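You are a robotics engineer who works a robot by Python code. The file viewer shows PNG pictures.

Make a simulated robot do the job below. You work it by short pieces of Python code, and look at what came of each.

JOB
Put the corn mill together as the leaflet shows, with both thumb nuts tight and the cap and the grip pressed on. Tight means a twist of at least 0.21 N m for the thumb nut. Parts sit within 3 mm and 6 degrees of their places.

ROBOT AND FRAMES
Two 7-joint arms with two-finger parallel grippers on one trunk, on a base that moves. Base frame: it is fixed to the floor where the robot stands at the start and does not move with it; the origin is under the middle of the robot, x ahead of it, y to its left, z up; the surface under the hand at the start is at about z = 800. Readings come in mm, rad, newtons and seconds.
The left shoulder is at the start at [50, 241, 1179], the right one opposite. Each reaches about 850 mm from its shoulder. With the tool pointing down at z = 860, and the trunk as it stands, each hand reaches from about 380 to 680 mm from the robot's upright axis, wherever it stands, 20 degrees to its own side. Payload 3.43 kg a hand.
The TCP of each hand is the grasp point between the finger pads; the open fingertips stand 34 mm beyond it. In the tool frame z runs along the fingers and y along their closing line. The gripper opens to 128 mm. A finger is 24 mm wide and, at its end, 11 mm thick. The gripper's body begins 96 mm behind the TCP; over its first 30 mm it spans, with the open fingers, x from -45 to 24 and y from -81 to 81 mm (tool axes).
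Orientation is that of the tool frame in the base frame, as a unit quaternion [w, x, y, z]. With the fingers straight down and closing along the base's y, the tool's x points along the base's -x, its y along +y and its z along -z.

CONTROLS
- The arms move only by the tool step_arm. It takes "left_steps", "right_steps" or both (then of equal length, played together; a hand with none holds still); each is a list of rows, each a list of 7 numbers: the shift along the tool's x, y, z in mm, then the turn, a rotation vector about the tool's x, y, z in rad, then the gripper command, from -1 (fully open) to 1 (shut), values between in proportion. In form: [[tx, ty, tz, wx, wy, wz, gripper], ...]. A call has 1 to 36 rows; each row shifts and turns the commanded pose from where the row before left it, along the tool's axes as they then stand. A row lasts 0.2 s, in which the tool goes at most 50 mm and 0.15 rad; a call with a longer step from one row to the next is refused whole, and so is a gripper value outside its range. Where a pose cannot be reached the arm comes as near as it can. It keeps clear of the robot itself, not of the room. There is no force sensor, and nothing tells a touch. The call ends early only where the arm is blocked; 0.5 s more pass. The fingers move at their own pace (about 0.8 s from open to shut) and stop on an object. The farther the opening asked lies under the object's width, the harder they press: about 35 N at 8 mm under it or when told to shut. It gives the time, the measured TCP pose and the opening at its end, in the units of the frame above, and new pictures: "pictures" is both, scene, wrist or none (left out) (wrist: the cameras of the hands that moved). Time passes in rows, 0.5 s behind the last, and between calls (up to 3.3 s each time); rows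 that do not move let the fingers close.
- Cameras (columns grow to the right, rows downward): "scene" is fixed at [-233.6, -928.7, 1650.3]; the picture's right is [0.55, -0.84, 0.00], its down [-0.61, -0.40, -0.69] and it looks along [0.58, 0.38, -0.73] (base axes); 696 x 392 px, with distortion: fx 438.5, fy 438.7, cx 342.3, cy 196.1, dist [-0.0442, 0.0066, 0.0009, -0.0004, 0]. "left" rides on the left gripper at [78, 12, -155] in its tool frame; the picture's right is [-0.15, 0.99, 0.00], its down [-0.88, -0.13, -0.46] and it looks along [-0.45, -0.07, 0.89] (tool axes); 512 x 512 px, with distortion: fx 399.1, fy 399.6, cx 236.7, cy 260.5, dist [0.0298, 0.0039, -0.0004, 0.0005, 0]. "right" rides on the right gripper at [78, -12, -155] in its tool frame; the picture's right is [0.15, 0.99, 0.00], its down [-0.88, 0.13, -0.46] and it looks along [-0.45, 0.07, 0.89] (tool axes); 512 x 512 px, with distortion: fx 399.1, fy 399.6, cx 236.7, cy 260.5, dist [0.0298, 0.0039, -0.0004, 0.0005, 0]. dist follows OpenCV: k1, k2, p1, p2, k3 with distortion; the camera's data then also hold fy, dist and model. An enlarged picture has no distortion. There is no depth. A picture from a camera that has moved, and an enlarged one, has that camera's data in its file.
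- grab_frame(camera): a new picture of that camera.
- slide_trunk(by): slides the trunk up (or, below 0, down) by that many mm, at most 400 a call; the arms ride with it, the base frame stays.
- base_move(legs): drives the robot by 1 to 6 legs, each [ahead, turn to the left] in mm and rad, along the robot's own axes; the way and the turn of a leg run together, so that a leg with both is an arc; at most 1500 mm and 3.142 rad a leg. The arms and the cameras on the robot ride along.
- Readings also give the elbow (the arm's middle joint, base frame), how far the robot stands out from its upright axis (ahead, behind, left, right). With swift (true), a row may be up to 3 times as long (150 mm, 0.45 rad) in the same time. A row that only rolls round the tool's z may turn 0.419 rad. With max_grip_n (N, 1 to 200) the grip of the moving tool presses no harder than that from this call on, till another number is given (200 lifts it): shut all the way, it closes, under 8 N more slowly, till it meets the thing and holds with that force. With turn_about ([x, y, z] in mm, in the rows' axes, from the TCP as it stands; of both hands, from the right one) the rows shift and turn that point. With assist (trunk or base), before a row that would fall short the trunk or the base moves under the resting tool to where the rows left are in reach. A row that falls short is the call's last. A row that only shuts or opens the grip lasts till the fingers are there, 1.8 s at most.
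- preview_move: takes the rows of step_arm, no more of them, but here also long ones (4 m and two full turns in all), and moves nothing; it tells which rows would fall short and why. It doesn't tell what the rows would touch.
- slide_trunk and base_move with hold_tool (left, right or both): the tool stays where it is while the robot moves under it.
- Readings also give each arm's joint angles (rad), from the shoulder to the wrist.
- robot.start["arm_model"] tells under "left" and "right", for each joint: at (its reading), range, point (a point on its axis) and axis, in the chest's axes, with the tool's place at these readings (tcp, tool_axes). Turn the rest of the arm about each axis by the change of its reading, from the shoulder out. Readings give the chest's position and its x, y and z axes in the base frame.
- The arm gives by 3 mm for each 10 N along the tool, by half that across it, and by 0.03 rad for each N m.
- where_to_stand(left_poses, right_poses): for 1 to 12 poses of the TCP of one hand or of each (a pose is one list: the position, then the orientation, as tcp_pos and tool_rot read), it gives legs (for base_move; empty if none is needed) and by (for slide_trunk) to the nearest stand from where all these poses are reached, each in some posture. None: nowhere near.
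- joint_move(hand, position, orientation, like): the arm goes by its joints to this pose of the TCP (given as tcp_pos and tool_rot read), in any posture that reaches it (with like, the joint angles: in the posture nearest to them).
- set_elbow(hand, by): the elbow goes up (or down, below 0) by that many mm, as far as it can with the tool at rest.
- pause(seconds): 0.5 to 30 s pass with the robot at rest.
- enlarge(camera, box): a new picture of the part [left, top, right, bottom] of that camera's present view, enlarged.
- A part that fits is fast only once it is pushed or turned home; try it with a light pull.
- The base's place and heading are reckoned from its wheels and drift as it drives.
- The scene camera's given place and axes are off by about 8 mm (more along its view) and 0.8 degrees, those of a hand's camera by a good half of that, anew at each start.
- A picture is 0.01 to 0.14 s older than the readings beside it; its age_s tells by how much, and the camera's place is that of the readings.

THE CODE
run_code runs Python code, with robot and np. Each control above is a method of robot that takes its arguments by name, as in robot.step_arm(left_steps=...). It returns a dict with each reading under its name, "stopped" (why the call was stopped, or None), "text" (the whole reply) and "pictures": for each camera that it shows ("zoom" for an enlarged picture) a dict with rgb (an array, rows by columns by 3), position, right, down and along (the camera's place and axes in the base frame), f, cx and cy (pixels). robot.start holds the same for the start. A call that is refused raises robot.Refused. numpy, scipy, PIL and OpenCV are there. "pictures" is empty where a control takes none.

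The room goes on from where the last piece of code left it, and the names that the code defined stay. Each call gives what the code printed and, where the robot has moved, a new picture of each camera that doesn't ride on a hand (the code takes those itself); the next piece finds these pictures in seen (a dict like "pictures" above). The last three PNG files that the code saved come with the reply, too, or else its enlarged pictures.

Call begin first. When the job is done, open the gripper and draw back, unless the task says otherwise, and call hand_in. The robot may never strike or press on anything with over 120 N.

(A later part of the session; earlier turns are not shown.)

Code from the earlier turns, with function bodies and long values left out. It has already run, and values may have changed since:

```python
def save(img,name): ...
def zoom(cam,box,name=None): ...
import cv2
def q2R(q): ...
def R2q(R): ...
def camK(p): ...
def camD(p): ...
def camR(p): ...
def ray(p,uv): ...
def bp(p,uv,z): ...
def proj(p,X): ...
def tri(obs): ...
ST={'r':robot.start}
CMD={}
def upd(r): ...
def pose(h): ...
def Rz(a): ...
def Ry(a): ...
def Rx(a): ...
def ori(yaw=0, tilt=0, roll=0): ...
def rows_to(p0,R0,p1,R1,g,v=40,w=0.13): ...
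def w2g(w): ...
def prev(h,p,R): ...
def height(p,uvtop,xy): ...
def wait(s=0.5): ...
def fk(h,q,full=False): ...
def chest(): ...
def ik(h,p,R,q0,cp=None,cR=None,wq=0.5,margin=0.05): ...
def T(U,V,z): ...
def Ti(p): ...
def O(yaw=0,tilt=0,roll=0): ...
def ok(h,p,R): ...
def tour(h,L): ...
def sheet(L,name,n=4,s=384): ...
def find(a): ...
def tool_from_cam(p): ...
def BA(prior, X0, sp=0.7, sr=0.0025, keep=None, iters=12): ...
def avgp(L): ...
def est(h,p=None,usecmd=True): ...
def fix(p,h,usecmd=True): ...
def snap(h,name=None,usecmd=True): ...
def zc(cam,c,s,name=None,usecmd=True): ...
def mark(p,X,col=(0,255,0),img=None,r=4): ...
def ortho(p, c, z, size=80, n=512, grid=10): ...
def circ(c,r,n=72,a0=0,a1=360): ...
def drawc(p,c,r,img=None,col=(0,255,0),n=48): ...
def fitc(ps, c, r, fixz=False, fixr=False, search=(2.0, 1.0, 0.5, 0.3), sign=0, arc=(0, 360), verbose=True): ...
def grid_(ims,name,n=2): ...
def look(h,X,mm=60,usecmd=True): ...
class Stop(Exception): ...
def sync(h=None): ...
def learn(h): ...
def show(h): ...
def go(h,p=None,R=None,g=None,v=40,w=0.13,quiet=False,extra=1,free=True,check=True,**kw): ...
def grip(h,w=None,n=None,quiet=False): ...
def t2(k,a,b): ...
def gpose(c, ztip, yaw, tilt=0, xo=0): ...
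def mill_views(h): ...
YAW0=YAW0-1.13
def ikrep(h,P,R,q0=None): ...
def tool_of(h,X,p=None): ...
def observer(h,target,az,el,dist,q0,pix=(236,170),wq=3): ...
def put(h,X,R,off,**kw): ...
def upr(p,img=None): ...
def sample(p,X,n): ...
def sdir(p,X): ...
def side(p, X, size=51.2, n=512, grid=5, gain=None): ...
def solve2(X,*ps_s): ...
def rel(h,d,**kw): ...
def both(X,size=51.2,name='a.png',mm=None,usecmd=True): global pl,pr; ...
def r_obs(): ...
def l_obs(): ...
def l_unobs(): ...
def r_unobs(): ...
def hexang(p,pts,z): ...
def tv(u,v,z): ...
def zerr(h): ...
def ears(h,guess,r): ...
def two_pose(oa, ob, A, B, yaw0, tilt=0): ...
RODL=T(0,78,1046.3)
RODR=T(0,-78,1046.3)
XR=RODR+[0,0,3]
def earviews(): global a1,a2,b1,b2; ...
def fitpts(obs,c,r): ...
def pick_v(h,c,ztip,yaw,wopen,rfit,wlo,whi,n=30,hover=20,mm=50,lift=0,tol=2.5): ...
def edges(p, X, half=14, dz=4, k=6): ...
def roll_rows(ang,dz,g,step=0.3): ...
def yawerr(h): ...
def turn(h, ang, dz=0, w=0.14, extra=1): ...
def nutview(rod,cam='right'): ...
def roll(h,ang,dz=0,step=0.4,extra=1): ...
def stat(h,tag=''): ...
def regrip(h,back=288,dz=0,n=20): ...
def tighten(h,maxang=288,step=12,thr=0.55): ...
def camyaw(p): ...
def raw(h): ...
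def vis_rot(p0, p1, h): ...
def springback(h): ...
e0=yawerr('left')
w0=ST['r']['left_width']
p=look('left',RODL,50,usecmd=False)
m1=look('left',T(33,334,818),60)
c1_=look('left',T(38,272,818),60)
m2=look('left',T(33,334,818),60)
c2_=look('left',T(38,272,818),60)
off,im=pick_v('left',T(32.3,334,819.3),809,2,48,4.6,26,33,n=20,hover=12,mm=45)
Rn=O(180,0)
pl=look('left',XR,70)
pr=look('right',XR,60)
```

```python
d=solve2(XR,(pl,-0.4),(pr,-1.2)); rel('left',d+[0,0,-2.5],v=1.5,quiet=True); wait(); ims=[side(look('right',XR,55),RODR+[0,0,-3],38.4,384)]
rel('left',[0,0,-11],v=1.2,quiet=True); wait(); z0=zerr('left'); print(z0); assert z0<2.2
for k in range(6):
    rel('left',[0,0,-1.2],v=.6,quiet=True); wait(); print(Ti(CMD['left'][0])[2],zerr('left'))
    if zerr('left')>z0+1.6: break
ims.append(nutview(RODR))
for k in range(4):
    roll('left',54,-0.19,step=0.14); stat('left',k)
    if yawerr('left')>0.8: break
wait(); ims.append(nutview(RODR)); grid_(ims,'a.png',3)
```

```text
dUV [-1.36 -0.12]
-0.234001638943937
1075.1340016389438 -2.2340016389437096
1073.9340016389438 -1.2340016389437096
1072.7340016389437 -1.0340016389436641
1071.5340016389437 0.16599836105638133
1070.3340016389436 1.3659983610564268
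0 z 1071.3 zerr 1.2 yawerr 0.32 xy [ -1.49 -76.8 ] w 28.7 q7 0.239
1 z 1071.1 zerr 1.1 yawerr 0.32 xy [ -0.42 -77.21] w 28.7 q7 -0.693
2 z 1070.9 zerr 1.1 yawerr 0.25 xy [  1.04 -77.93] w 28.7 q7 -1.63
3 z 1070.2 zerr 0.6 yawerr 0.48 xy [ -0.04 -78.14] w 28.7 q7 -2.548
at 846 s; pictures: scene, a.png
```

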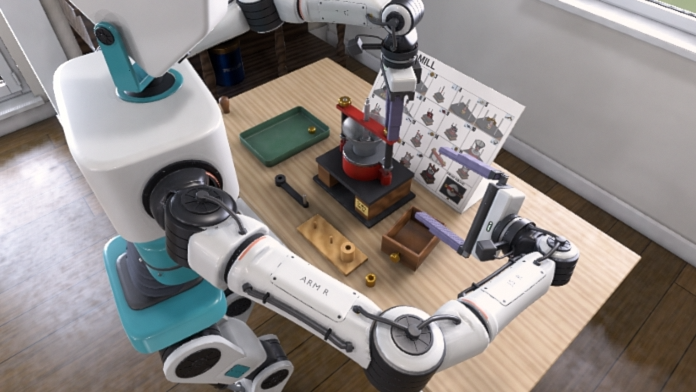

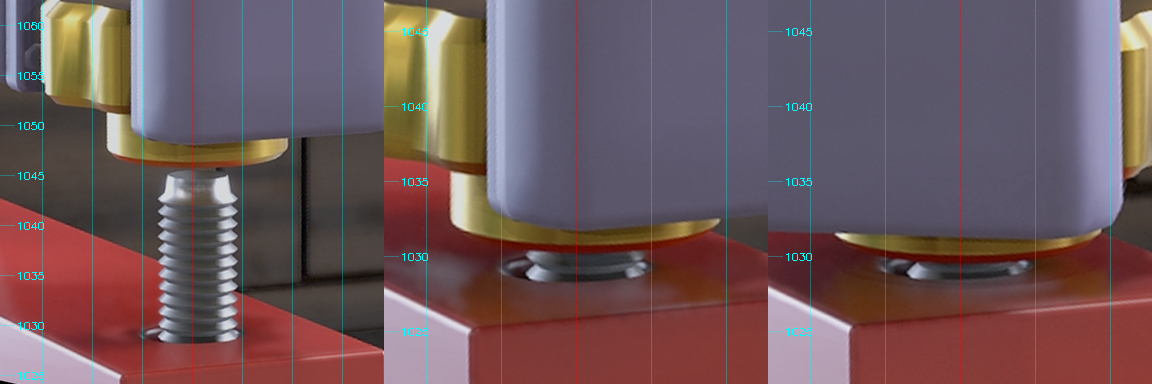

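```python
grip('left',44,quiet=True); wait()
X=T(0,-70,930); a=look('right',X,80); ps=zc('scene',(366,150),110)
X2=T(0,-78,1030); b=look('right',X2,60)
grid_([side(a,X,76.8),side(b,X2)],'a.png'); save(ps['rgb'],'b.png')
```

```text
at 848 s; pictures: scene, a.png, b.png
```

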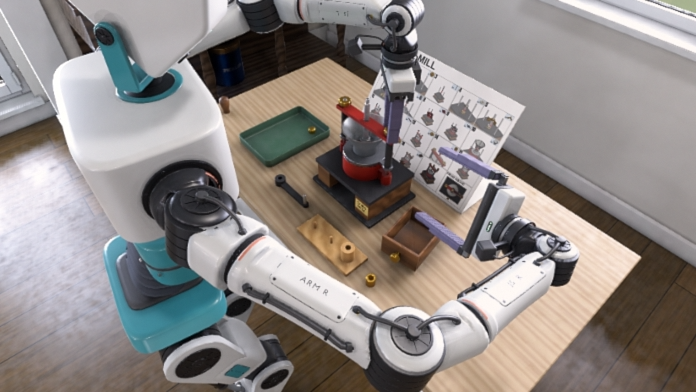

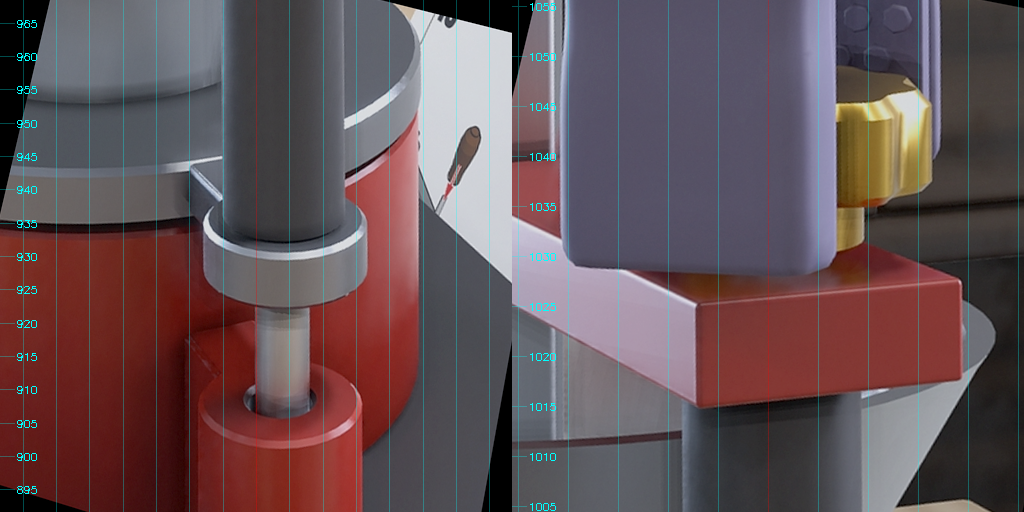

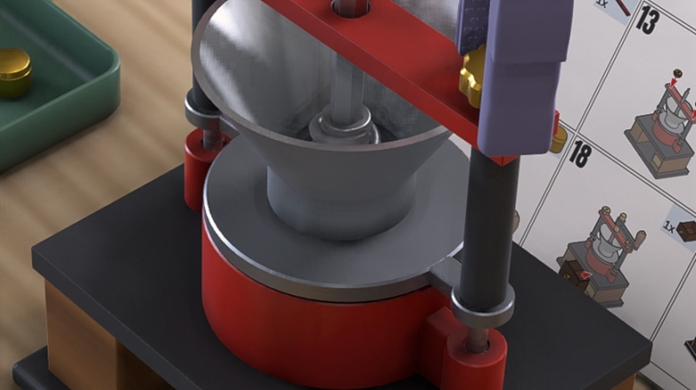

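```python
def regrip2(h,rod,ztcp,back=288,n=20):
    grip(h,44,quiet=True); roll(h,-back,0); wait(); p_,R_=pose(h)
    CMD[h]=(0.5*(CMD[h][0]+p_),CMD[h][1]); go(h,np.r_[rod[:2],ztcp],quiet=True,free=False); wait(); e=yawerr(h); grip(h,n=n,quiet=True); stat(h,'regrip (free yawerr %.2f)'%e)
def stackview(cam='right',V=-70):
    X=T(0,V,930); return side(look(cam,X,80),X,76.8,384)
rel('left',[0,0,3],quiet=True)
regrip2('left',RODR,1072.5)
for j in range(4):
    roll('left',72,-0.25,step=0.25); stat('left')
    if yawerr('left')>0.9: raise Stop('tight?')
wait(); ims=[nutview(RODR),stackview()]
regrip2('left',RODR,1071.5); done=tighten('left',thr=0.9); wait(); ims+=[nutview(RODR),stackview()]
grid_(ims,'a.png',4)
```

```text
regrip (free yawerr -0.03) z 1073.2 zerr 0.7 yawerr -0.19 xy [ -0.1  -78.99] w 28.7 q7 2.34
 z 1073.0 zerr 0.8 yawerr 0.20 xy [ -0.2  -79.02] w 28.5 q7 1.141
 z 1072.7 zerr 0.7 yawerr 0.31 xy [ -0.23 -78.93] w 28.5 q7 -0.086
 z 1072.5 zerr 0.8 yawerr 0.57 xy [ -1.22 -77.34] w 28.5 q7 -1.316
 z 1072.2 zerr 0.7 yawerr 0.32 xy [ -1.07 -77.51] w 28.5 q7 -2.562
regrip (free yawerr 0.07) z 1072.4 zerr 0.9 yawerr 0.07 xy [  0.78 -78.11] w 28.8 q7 2.342
0.11 -0.04 -0.24 -0.02 0.06 0.09 -0.07 0.03 -0.09 -0.05 0.18 -0.01 -0.18 0.10 -0.03 0.11 -0.26 -0.02 -0.13 0.17 -0.02 -0.07 -0.07 0.07
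stroke end z 1071.4 zerr 0.9 yawerr 0.07 xy [ -1.15 -77.95] w 28.7 q7 -2.564
at 886 s; pictures: scene, a.png
```

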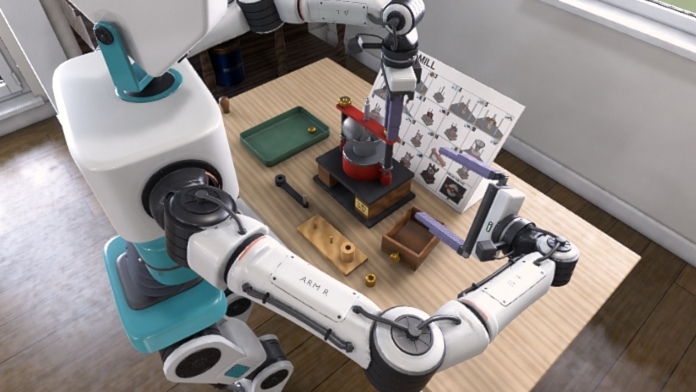

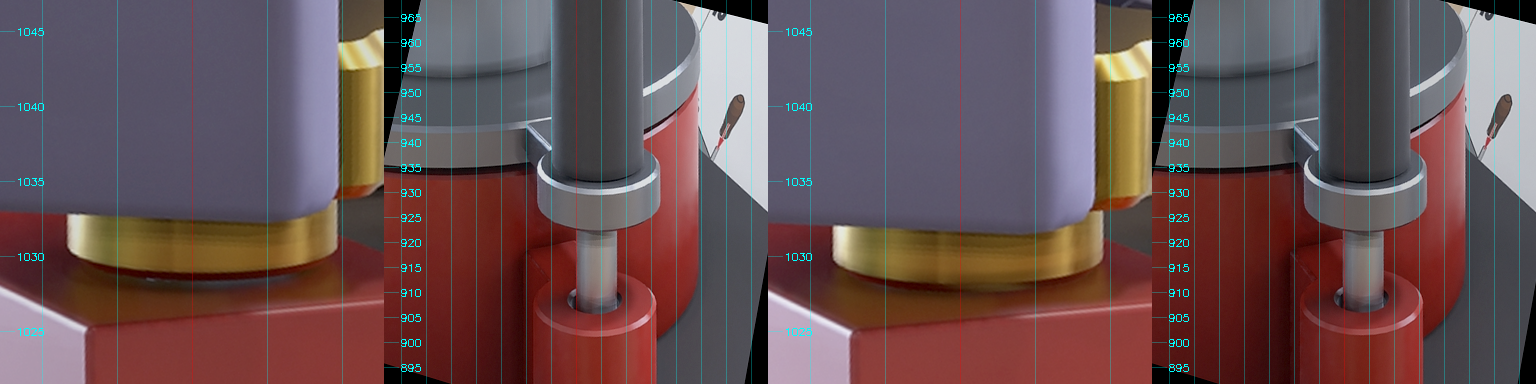

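```python
ims=[]
for k in range(3):
    regrip2('left',RODR,1070.5-k); done=tighten('left',thr=0.75); wait(); ims+=[nutview(RODR),stackview()]
    if done: break
grid_(ims,'a.png',4)
```

```text
regrip (free yawerr -0.19) z 1071.5 zerr 1.0 yawerr -0.19 xy [ -0.74 -77.2 ] w 28.9 q7 2.347
0.22 0.11 0.11 -0.02 0.06 -0.02 -0.07 -0.07 -0.09 0.11 0.18 0.07 -0.02 0.10 -0.03 -0.14 -0.04 -0.24 0.10 -0.06 -0.02 -0.07 0.18 0.32
stroke end z 1070.4 zerr 0.9 yawerr 0.32 xy [  0.59 -77.12] w 28.9 q7 -2.564
regrip (free yawerr -0.03) z 1070.3 zerr 0.8 yawerr -0.03 xy [ -1.35 -78.32] w 28.7 q7 2.353
-0.04 0.11 -0.02 0.10 -0.06 -0.15 -0.07 0.03 0.07 -0.05 0.18 -0.01 -0.18 0.26 -0.19 -0.04 0.22 0.11 0.10 0.06 0.32 0.04 0.03 0.17
stroke end z 1070.3 zerr 1.8 yawerr 0.17 xy [  0.86 -78.39] w 28.7 q7 -2.564
regrip (free yawerr -0.03) z 1069.7 zerr 1.2 yawerr -0.03 xy [  0.01 -76.56] w 28.7 q7 2.354
-0.04 0.22 -0.02 0.21 0.29 0.43 0.29
stopped after 84 z 1069.2 zerr 1.0 yawerr 0.29 xy [ -0.12 -77.54] w 29.8 q7 0.949
at 952 s; pictures: scene, a.png
```

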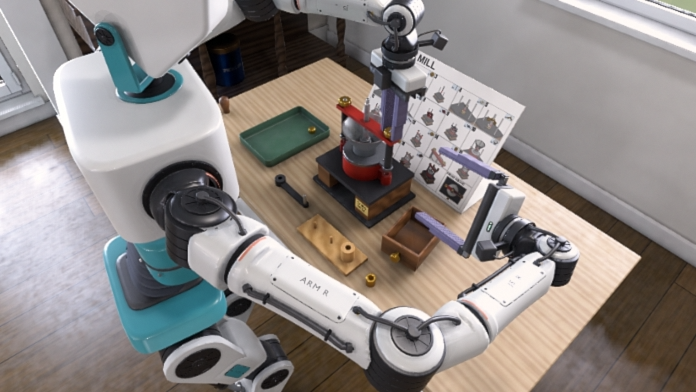

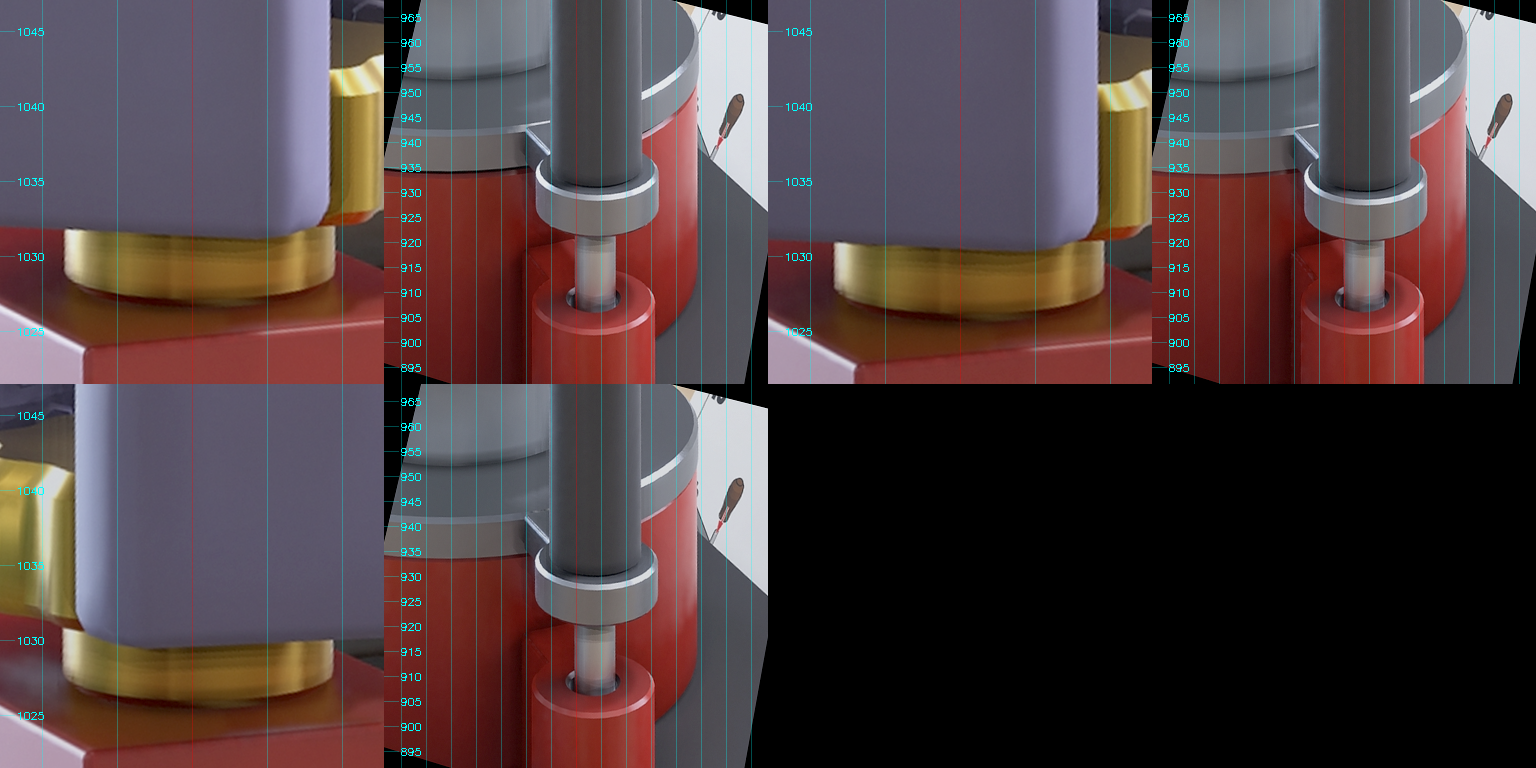

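```python
p0,p1=springback('left'); stat('left')
def lobes(p,c,z):
    a=np.radians(np.arange(0,360,1.)); best=None
    rr=np.arange(3.6,5.6,.05); W=(np.r_[c[:2],z]+np.stack([rr[:,None]*np.cos(a),rr[:,None]*np.sin(a),0*rr[:,None]*a],-1)@Rz(YAW0).T)
    return W
p=look('left',RODR,50,usecmd=False); print('tool yaw',camyaw(p)-90-YAW0)
save(ortho(p,(0,-78),1043.8,51.2,512,5),'a.png')
```

```text
spring back: picture -0.50 deg (93 points), readings -0.50 deg -> 0.29 N m dpos [ 0.25  3.   -0.7 ]
 z 1068.9 zerr 0.7 yawerr -0.29 xy [  0.69 -77.09] w 43.8 q7 0.942
tool yaw -192.27383278022327
at 954 s; pictures: scene, a.png
```

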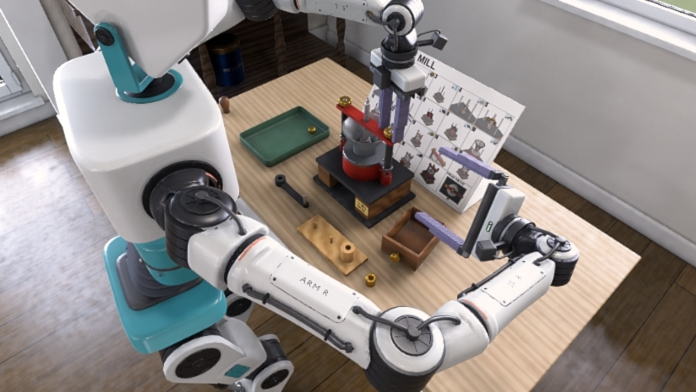

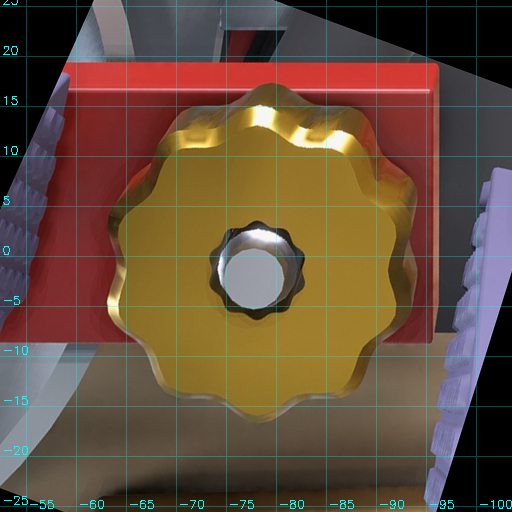

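```python
def snug(h,rod,yaw,z=1068.5):
    go(h,np.r_[rod[:2],z],O(yaw,0),w=0.14); wait(); pa=look(h,rod,50,usecmd=False); grip(h,n=35,quiet=True); wait(); e0=yawerr(h); w0=ST['r'][h+'_width']
    for j in range(15):
        roll(h,1.5,0,extra=1); e=yawerr(h)-e0; print(1.5*(j+1),'lag %.2f'%e,ST['r'][h+'_width'])
        if e>0.9 or ST['r'][h+'_width']>w0+1: break
    springback(h); pb=look(h,rod,50,usecmd=False)
    return [ortho(p,Ti(rod)[:2],1043.8,38.4,384,5) for p in (pa,pb)]
ims=snug('left',RODR,72)
go('left',T(0,-78,1140),v=20); go('left',T(0,78,1140),O(54,0),quiet=True); go('left',T(0,78,1100),quiet=True)
ims+=snug('left',RODL,54)
grid_(ims,'a.png',4)
```

```text
left UVz [   0.67  -76.68 1069.  ] err [0.67 1.32 0.5 ] rot [-0.08 -0.24 -0.19] w 43.8 q [ 1.91 -0.15 -1.72  0.9  -1.19  1.62 -0.7 ]
1.5 lag 0.83 28.3
3.0 lag 0.85 28.6
4.5 lag 0.91 28.7
spring back: picture -1.01 deg (93 points), readings -0.95 deg -> 0.59 N m dpos [-0.06  0.98 -0.14]
left UVz [  -1.17  -76.81 1141.9 ] err [-1.17  1.19  1.9 ] rot [ 0.08 -0.21 -0.02] w 43.7 q [ 2.01 -0.22 -1.66  0.7  -1.16  1.78 -0.86]
left UVz [  -0.26   77.22 1069.5 ] err [-0.26 -0.78  1.  ] rot [ 0.23 -0.12  0.09] w 43.7 q [ 1.92  0.38 -1.68  1.48 -1.25  1.63 -0.95]
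1.5 lag 0.67 28.5
3.0 lag 0.72 28.5
4.5 lag 1.02 28.5
spring back: picture -1.05 deg (55 points), readings -0.99 deg -> 0.61 N m dpos [-0.13 -0.72 -1.26]
at 973 s; pictures: scene, a.png
```

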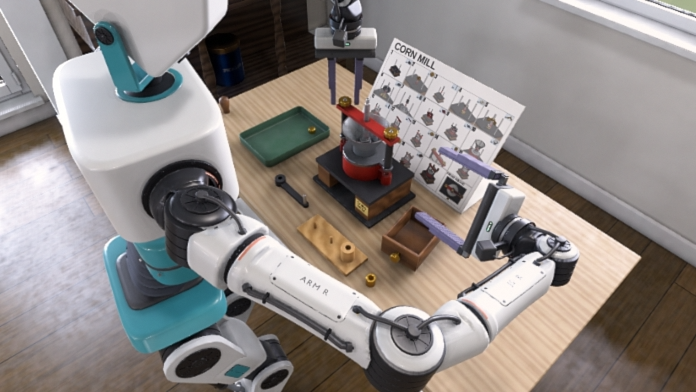

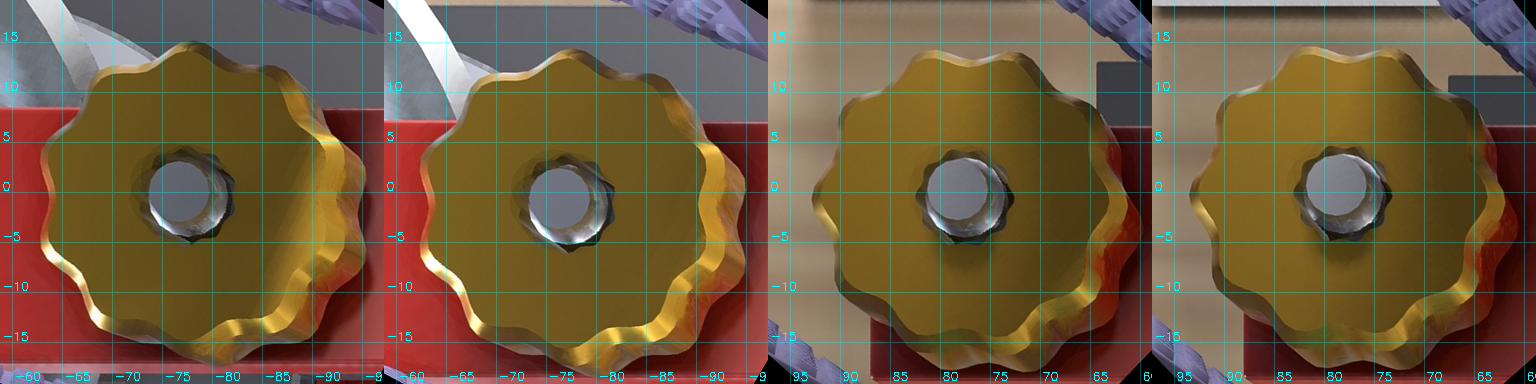

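```python
go('left',T(0,78,1140),v=20); go('left',T(-40,200,1160),O(10,0),quiet=True); l_obs()
rel('right',tv(0,0,90),v=30,free=True); go('right',T(-100,-230,1140),O(20,20)); go('right',T(-180,-230,950),O(0,0),g=w2g(80)); wait(); s1=look('right',T(-190,-230,820),60)
go('right',T(-160,-280,910),O(-35,0)); wait(); s2=look('right',T(-190,-230,820),60)
grid_([s1['rgb'],s2['rgb']],'a.png')
```

```text
left UVz [  -0.02   78.54 1141.3 ] err [-0.02  0.54  1.3 ] rot [0.06 0.08 0.01] w 43.5 q [ 2.03  0.34 -1.63  1.35 -1.17  1.76 -1.09]
left UVz [ -39.37  225.52 1052.2 ] err [ 1.11 -0.15 -1.53] rot [-0.05 -0.18 -0.24] w 128.1 q [ 1.35  1.5  -1.61  1.92 -0.16  0.86 -2.85]
right UVz [ -60.63 -276.79 1145.2 ] err [-0.15  0.3   1.62] rot [-0.12  0.    0.04] w 128.1 q [ 1.45  1.16 -1.36  1.27 -0.28  1.54 -2.62]
right UVz [ -99.4  -231.55 1140.1 ] err [ 0.6  -1.55  0.1 ] rot [ 0.2  -0.11  0.28] w 128.1 q [ 1.93  1.08 -1.38  2.01 -1.35  1.63 -2.66]
right UVz [-179.97 -230.01  949.2 ] err [ 0.03 -0.01 -0.8 ] rot [ 0.1   0.13 -0.15] w 79.8 q [ 1.7   1.12 -1.71  2.23 -1.54  1.52 -2.18]
right UVz [-159.71 -280.01  910.2 ] err [ 0.29 -0.01  0.2 ] rot [0.19 0.43 0.09] w 79.8 q [ 1.6   1.18 -1.74  2.1  -1.63  1.45 -1.77]
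at 991 s; pictures: scene, a.png
```

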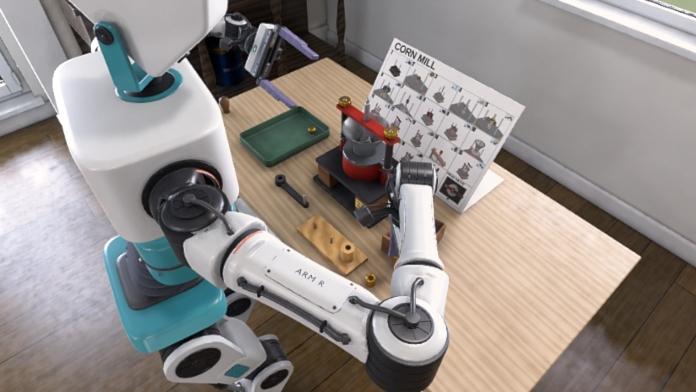

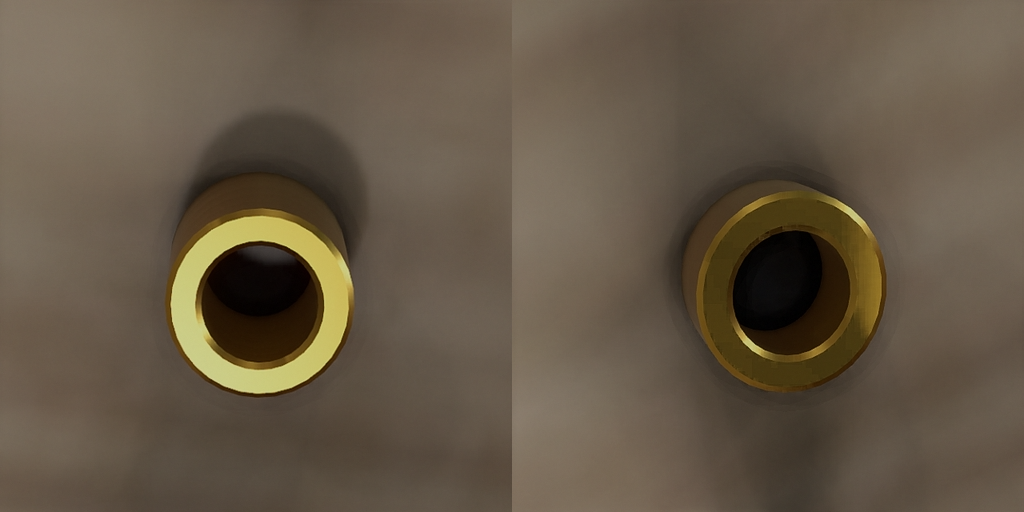

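```python
sc_,e=tri([(s1,(260,305)),(s2,(789-512,294))]); print(Ti(sc_),e)
sc_,sr=fitc([s1,s2],sc_,7.4,search=(.4,.2))
go('right',np.r_[sc_[:2],920],O(0,0),quiet=True)
off,im=pick_v('right',sc_,807,0,42,7.4,18,24,n=25,hover=12,mm=45)
rel('right',[0,0,110],v=25); go('right',T(-130,-120,1165),free=False); Rn=O(0,0)
hs=sc_[2]-800
put('right',T(0,0,1088+hs+25),Rn,off,free=False,v=30); put('right',T(0,0,1088+hs+4),Rn,off,free=False,v=8); wait()
X=T(0,0,1088); pl=look('left',X,70); pr=look('right',X,70)
edges(pr,T(0,0,1050)); edges(pr,T(0,0,1100)); edges(pl,T(0,0,1081),dz=2); edges(pl,T(0,0,1094),dz=1);
grid_([side(pl,X),ortho(pr,(0,0),1088+hs+4,51.2,512,5)],'a.png')
```

```text
[-184.61 -229.13  821.36] [0.33733146100492445, 0.33733146100500566]
circle [-184.67 -228.97  822.49] r 7.48 mad 0.028 n 150
circle [-184.89 -228.83  822.49] r 7.51 mad 0.010 n 86
right UVz [-184.56 -227.2   841.2 ] err [0.22 1.7  0.2 ] rot [ 0.    0.   -0.02] w 42.3 q [ 1.45  1.08 -1.83  2.19 -1.83  1.31 -2.14]
right UVz [-184.89 -227.51  841.4 ] err [-0.14  1.14  0.37] rot [ 0.02 -0.11 -0.02] w 19.9 q [ 1.45  1.08 -1.83  2.19 -1.83  1.31 -2.14]
circle [-184.86 -227.91  822.49] r 7.51 mad 0.009 n 90
in hand [-0.14  0.14 18.79]
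right UVz [-185.18 -228.64  951.4 ] err [-0.43  0.01  0.37] rot [ 0.11  0.02 -0.02] w 19.9 q [ 1.65  1.13 -1.66  2.26 -1.56  1.53 -2.17]
right UVz [-131.59 -119.58 1165.7 ] err [-1.59  0.42  0.7 ] rot [ 0.02 -0.11 -0.02] w 19.9 q [ 2.1   0.61 -1.51  1.78 -1.05  1.82 -2.04]
right UVz [  -1.3   -0.8 1155.3] err [-1.16 -0.66  1.02] rot [ 0.02 -0.11 -0.02] w 19.9 q [ 2.01  0.05 -1.57  1.04 -1.19  1.81 -2.26]
right UVz [  -0.6     0.34 1133.9 ] err [-0.46  0.48  0.62] rot [ 0.02 -0.11 -0.02] w 19.9 q [ 1.98  0.07 -1.58  1.09 -1.21  1.77 -2.24]
right z 1050 -7.35(46) -7.05(71) -2.05(23) 4.05(16) 4.45(157) 4.75(21)
right z 1100 -11.50(70) -10.00(82) -9.65(76) 9.70(65) 10.20(279) 11.10(59)
left z 1081 -4.10(269) -2.75(196) -0.75(163) 0.45(122) 3.00(57) 3.75(105)
left z 1094 -9.95(84) -9.30(166) -6.95(81) 0.15(38) 10.10(42) 12.00(142)
at 1005 s; pictures: scene, a.png
```

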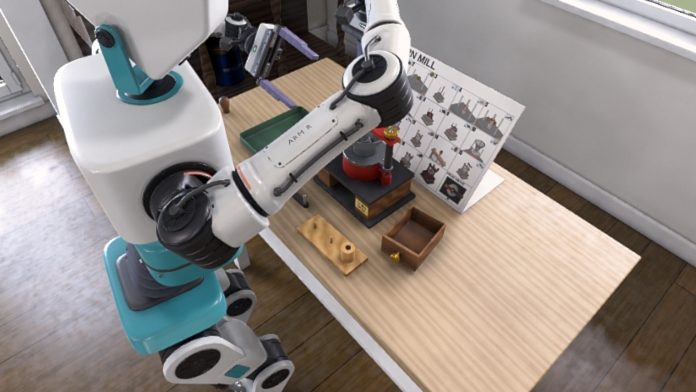

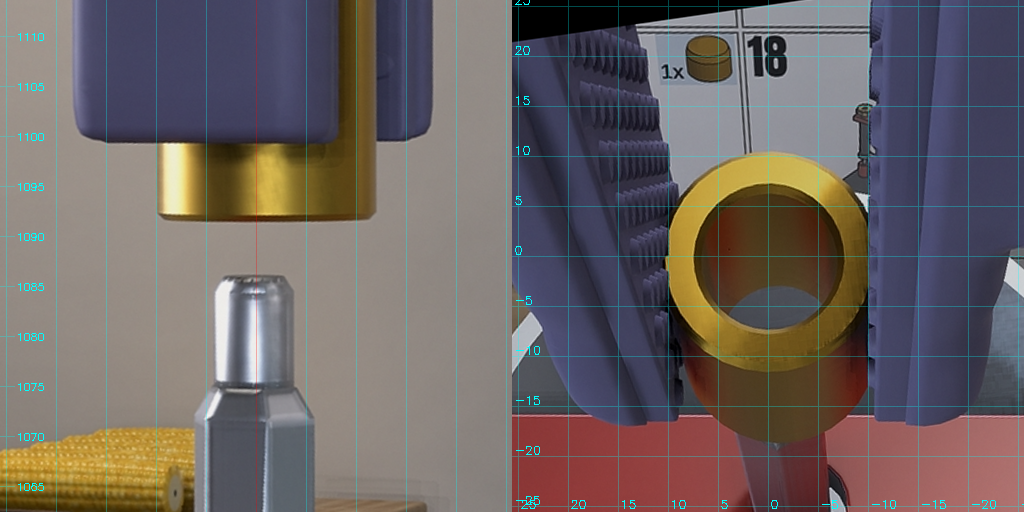

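```python
d=solve2(X,(pl,-1.2),(pr,-1.4)); rel('right',d+[0,0,-4],v=2); rel('right',[0,0,-26],v=2.5); assert zerr('right')<2.8
rel('right',[0,0,-28],v=4); rel('right',[0,0,-7.5],v=2); wait(); show('right')
X=T(0,0,1045); i0=side(look('left',X,90),X,76.8)
grip('right',40); rel('right',[0,0,85],v=20,free=True); wait()
X=T(0,0,1058); pl=look('left',X,90); pr=look('right',T(0,0,1074),40)
grid_([i0,side(pl,X,76.8),ortho(pr,(0,0),1074,25.6,512,5)],'a.png',3)
```

```text
dUV [0.73 1.51]
right UVz [  -0.01    0.83 1128.6 ] err [-0.6  -0.54 -0.68] rot [ 0.    0.   -0.02] w 19.9 q [ 1.98  0.06 -1.59  1.09 -1.21  1.76 -2.24]
right UVz [  -0.38    0.3  1102.2 ] err [-0.97 -1.07 -1.08] rot [ 0.02 -0.11 -0.02] w 19.9 q [ 1.95  0.08 -1.63  1.15 -1.22  1.7  -2.22]
right UVz [   0.09    1.18 1075.4 ] err [-0.5  -0.2   0.12] rot [ 0.02 -0.11 -0.02] w 19.9 q [ 1.91  0.1  -1.65  1.2  -1.24  1.65 -2.19]
right UVz [   0.26    1.33 1068.7 ] err [-0.33 -0.04  0.92] rot [-0.1  -0.13 -0.15] w 19.9 q [ 1.9   0.1  -1.65  1.21 -1.25  1.64 -2.19]
right UVz [   0.26    1.33 1068.7 ] err [-0.33 -0.04  0.92] rot [ 0.02 -0.11 -0.15] w 19.9 q [ 1.9   0.1  -1.65  1.21 -1.25  1.64 -2.19]
right UVz [  -0.27    0.65 1069.  ] err [-0.86 -0.72  1.22] rot [ 0.11  0.02 -0.02] w 39.9 q [ 1.9   0.1  -1.65  1.21 -1.25  1.64 -2.19]
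right UVz [  -1.41   -0.42 1152.7 ] err [-2.01 -1.79 -0.08] rot [ 0.23  0.03 -0.02] w 39.9 q [ 2.01  0.05 -1.57  1.04 -1.19  1.8  -2.26]
at 1015 s; pictures: scene, a.png
```

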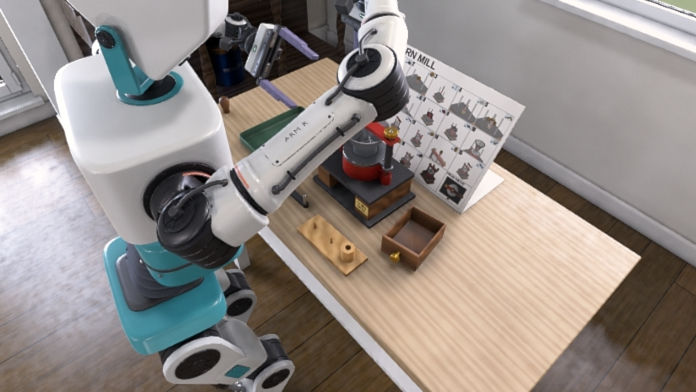

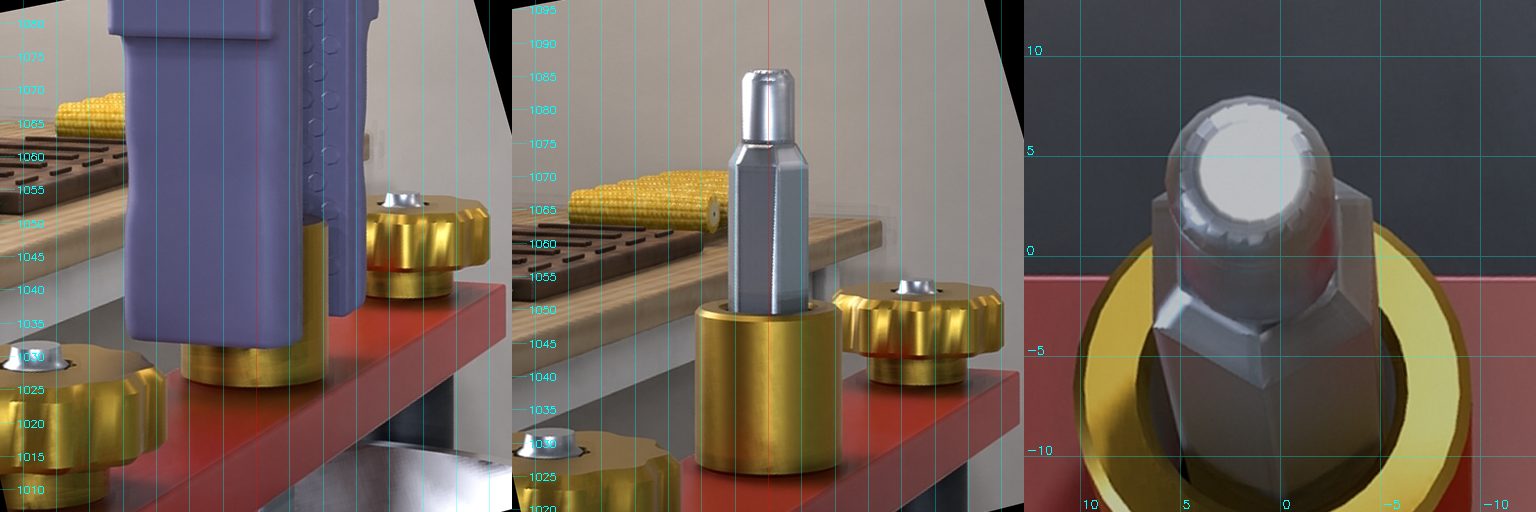

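```python
go('right',T(-60,-60,1165),quiet=True); r_obs(); l_unobs()
go('left',T(-150,150,1000),O(0,0),g=w2g(80)); go('left',T(-150,140,930),O(0,0)); wait(); k1=look('left',T(-157,159,818),60); k1b=look('left',T(-157,52,825),70)
go('left',T(-157,170,900),O(90,0)); wait(); k2=look('left',T(-157,159,818),60); k2b=look('left',T(-157,52,825),70)
grid_([k1['rgb'],k2['rgb'],k1b['rgb'],k2b['rgb']],'a.png')
```

```text
right UVz [ -50.27 -230.84 1053.5 ] err [ 0.23  1.2  -0.05] rot [0.1  0.03 0.31] w 127.6 q [ 1.27  1.11 -1.4   1.34 -0.28  1.38 -2.79]
left UVz [ -59.99  250.38 1119.4 ] err [ 0.01  0.38 -0.6 ] rot [-0.04  0.03  0.07] w 128.1 q [ 1.88  1.24 -1.3   2.33 -1.49  1.55 -2.31]
left UVz [-149.35  150.42 1000.1 ] err [0.65 0.42 0.1 ] rot [ 0.1   0.13 -0.02] w 80.2 q [ 1.74  0.71 -1.53  2.24 -1.38  1.61 -1.45]
left UVz [-149.31  140.11  930.7 ] err [0.69 0.11 0.7 ] rot [ 0.1   0.13 -0.02] w 80.2 q [ 1.61  0.68 -1.66  2.24 -1.58  1.5  -1.43]
left UVz [-156.53  172.18  901.  ] err [0.47 2.18 1.  ] rot [-0.18  0.14  0.11] w 80.2 q [ 1.52  0.79 -1.7   2.31 -1.7   1.47  0.11]
at 1034 s; pictures: scene, a.png
```

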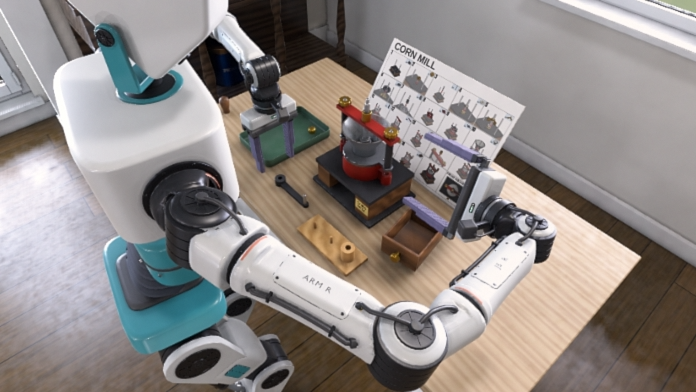

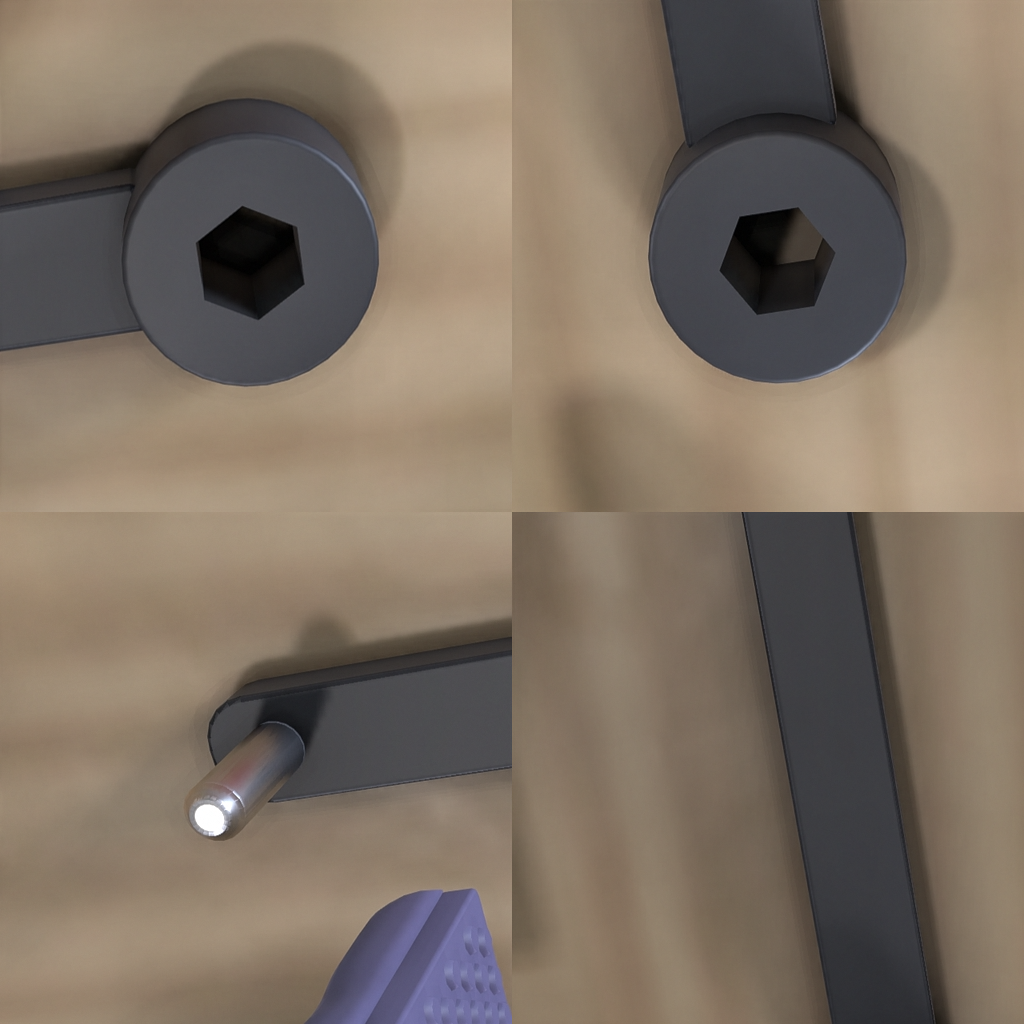

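```python
kc,e=tri([(k1,(251,263)),(k2,(778-512,260.5))]); print(Ti(kc),e)
kc,kr=fitc([k1,k2],kc,14.6,search=(.8,.4))
a1=hexang(k1,[(243,206),(298,227),(305,284),(259,320),(203,299),(196,242)],kc[2]); a2=hexang(k2,[(229,217),(289,207),(323,253),(303,305),(243,314),(208,269)],kc[2])
ka=(a1+a2)/2
print('arm top',Ti(tri([(k1,(132,184)),(k2,(836-512,123))])[0]),Ti(tri([(k1,(142,330)),(k2,(689-512,146))])[0]))
off,im=pick_v('left',kc,802,90+ka,50,14.6,26,32,n=45,hover=15,mm=60)
rel('left',[0,0,100],v=20); wait()
Pn,Rn=est('left'); pb=look('left',Pn+Rn@off,50); Pn,Rn=pb['tool']; c3,_=fitc([pb],Pn+Rn@off,14.6,fixz=True,search=(1,.4,.2)); print(tool_of('left',c3,pb))
grid_([im,ortho(pb,Ti(c3)[:2],c3[2],38.4,512,5)],'a.png')
```

```text
[-158.46  158.19  824.73] [0.2818026403219282, 0.2818026403219584]
circle [-158.46  158.15  825.31] r 14.52 mad 0.074 n 176
hex c [-158.35  158.31] R 6.69 corner angle 0.5
hex c [-158.68  157.92] R 6.61 corner angle -0.1
arm top [-166.99  145.79  815.3 ] [-150.55  144.87  819.5 ]
circle [-158.96  157.25  825.31] r 14.29 mad 0.049 n 89
left UVz [-158.56  157.91  835.8 ] err [ 0.15  0.21 -0.2 ] rot [-0.02  0.16 -0.2 ] w 50.2 q [ 1.39  0.72 -1.79  2.23 -1.89  1.39  0.14]
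left UVz [-158.65  157.89  835.8 ] err [ 0.03  0.15 -0.17] rot [ 0.26 -0.07 -0.33] w 30.4 q [ 1.39  0.71 -1.79  2.23 -1.9   1.4   0.15]
circle [-159.38  156.89  825.31] r 14.29 mad 0.048 n 86
in hand [ 0.83  0.46 10.83]
left UVz [-159.93  157.61  936.3 ] err [-1.24 -0.12  0.33] rot [ 0.35 -0.14 -0.33] w 30.4 q [ 1.58  0.74 -1.62  2.31 -1.59  1.54  0.15]
circle [-160.32  156.84  925.53] r 14.34 mad 0.020 n 89
[ 0.89  0.43 10.83]
at 1041 s; pictures: scene, a.png
```

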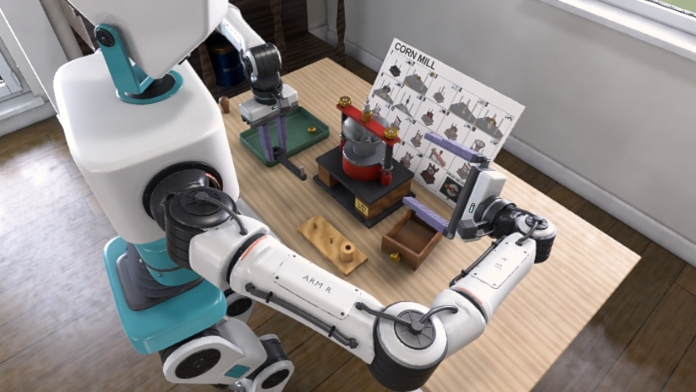

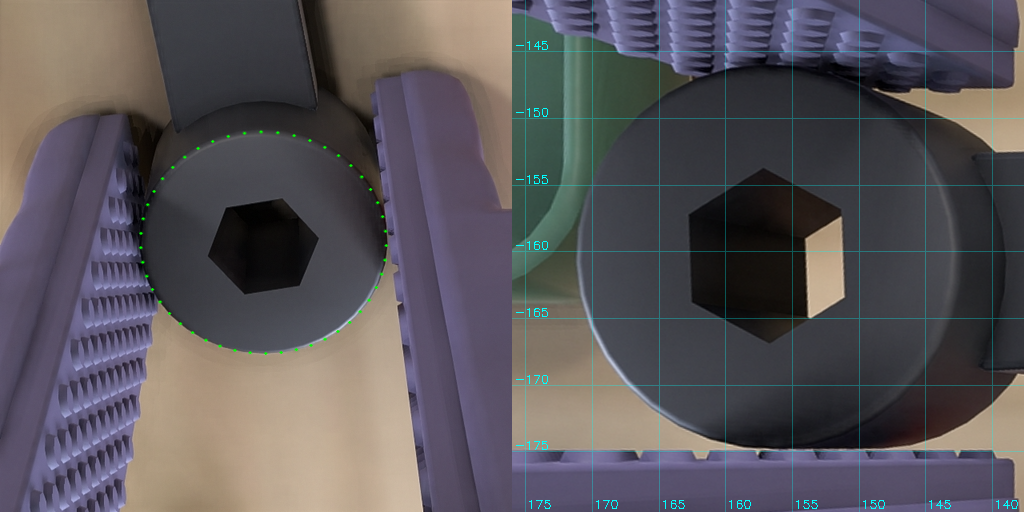

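```python
go('left',T(-130,180,1150),O(89,0),free=False,v=30); go('left',T(0,1,1150),free=False,v=25); go('left',T(0,1,1131),free=False,v=8); wait()
X=T(0,0,1095); pr=look('right',X,70); pw=look('right',T(0,-50,1100),170); pl=look('left',X,70); ps=zc('scene',(378,103),90)
grid_([side(pr,X),side(pw,T(0,-50,1100),128),ortho(pl,(0,0),1088,51.2,512,5)],'a.png',3); save(ps['rgb'],'b.png')
edges(pl,T(0,0,1040),half=16);
```

```text
left UVz [-129.72  180.24 1150.9 ] err [0.28 0.24 0.9 ] rot [ 0.18 -0.14 -0.04] w 30.4 q [ 2.09  0.75 -1.44  2.   -1.02  1.83 -0.09]
left UVz [  -1.19    0.58 1152.  ] err [-1.19 -0.42  2.  ] rot [ 0.18 -0.14 -0.04] w 30.4 q [ 2.    0.08 -1.56  1.08 -1.21  1.82 -0.39]
left UVz [  -2.09    1.15 1130.9 ] err [-2.09  0.15 -0.1 ] rot [ 0.18 -0.14 -0.04] w 30.4 q [ 1.97  0.1  -1.57  1.12 -1.23  1.78 -0.37]
left z 1040 -13.55(363) -13.25(113) -12.00(84) -8.75(115) -8.20(121) -7.75(52)
at 1048 s; pictures: scene, a.png, b.png
```

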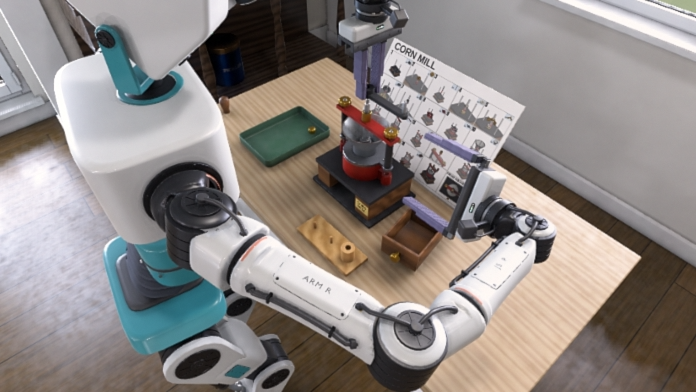

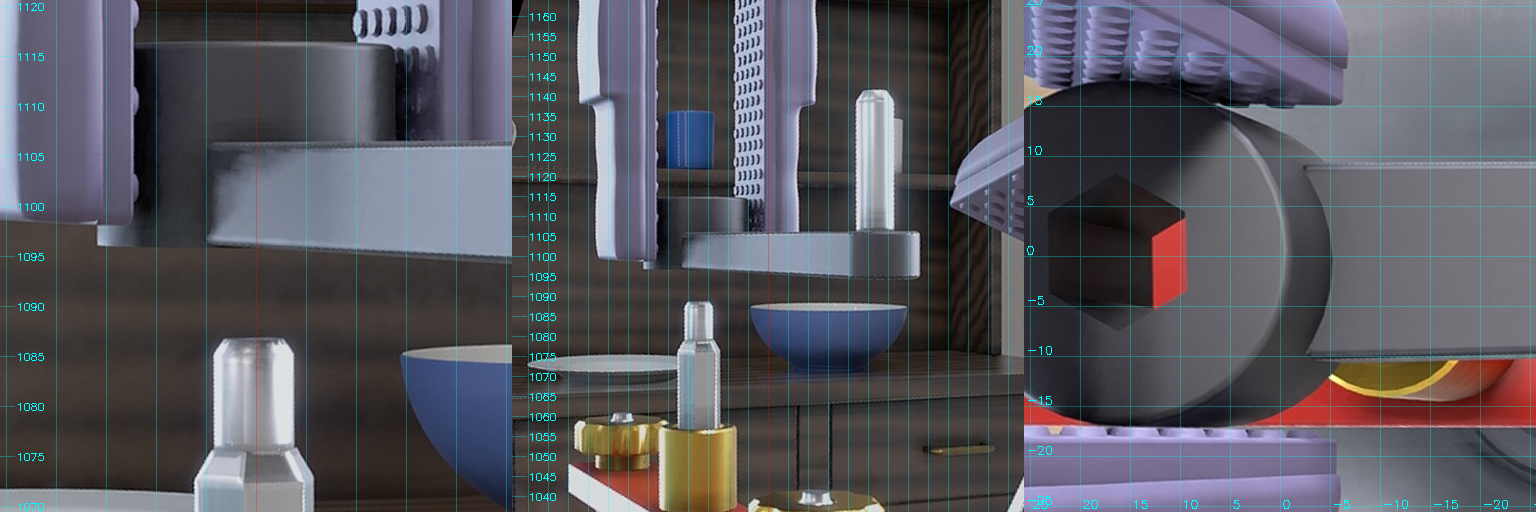

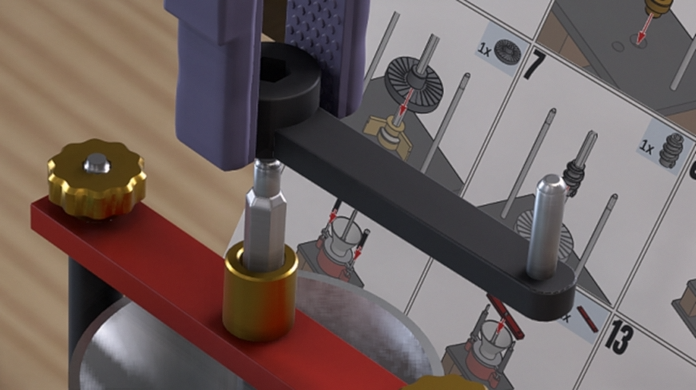

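```python
rel('left',tv(.6,-.6,-8),v=2); wait()
pl=look('left',T(0,0,1090),45); pr=look('right',X,70)
grid_([side(pr,X),ortho(pl,(0,0),1088,25.6,512,5)],'a.png')
```

```text
left UVz [  -0.15    1.31 1123.5 ] err [-0.75  0.91  0.5 ] rot [ 0.18 -0.14 -0.04] w 30.4 q [ 1.96  0.1  -1.57  1.14 -1.24  1.77 -0.37]
at 1050 s; pictures: scene, a.png
```

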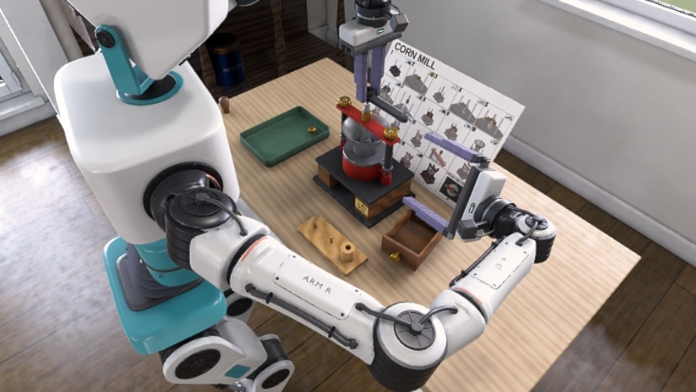

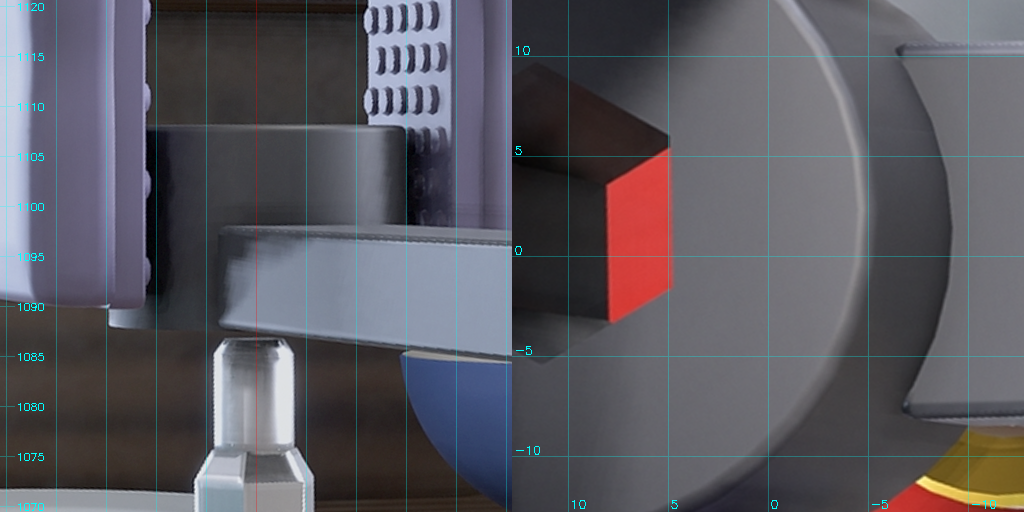

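```python
rel('left',tv(-.6,-.8,-3),v=1.5); rel('left',[0,0,-10],v=2); rel('left',[0,0,-8],v=1.2); wait(); X=T(0,0,1070); i0=side(look('right',X,90),X,76.8)
assert zerr('left')<2.6
rel('left',[0,0,-16.5],v=2); wait(); show('left'); i1=side(look('right',X,90),X,76.8)
grid_([i0,i1],'a.png')
```

```text
left UVz [  -0.74   -0.95 1122.1 ] err [-0.74 -0.55  2.1 ] rot [ 0.18 -0.14 -0.04] w 30.4 q [ 1.95  0.1  -1.57  1.14 -1.24  1.76 -0.36]
left UVz [  -1.07    0.52 1110.6 ] err [-1.07  0.92  0.6 ] rot [ 0.18 -0.14 -0.04] w 30.4 q [ 1.94  0.11 -1.58  1.16 -1.25  1.74 -0.35]
left UVz [  -0.67   -0.82 1102.8 ] err [-0.67 -0.42  0.8 ] rot [ 0.18 -0.14 -0.04] w 30.4 q [ 1.92  0.11 -1.59  1.18 -1.25  1.73 -0.35]
left UVz [  -0.7    -0.73 1088.3 ] err [-0.7  -0.33  2.8 ] rot [ 0.18 -0.14 -0.04] w 30.4 q [ 1.9   0.12 -1.6   1.21 -1.27  1.7  -0.33]
left UVz [  -0.73   -0.63 1088.3 ] err [-0.73 -0.23  2.8 ] rot [ 0.18 -0.14 -0.04] w 30.4 q [ 1.9   0.12 -1.6   1.21 -1.27  1.7  -0.33]
at 1057 s; pictures: scene, a.png
```

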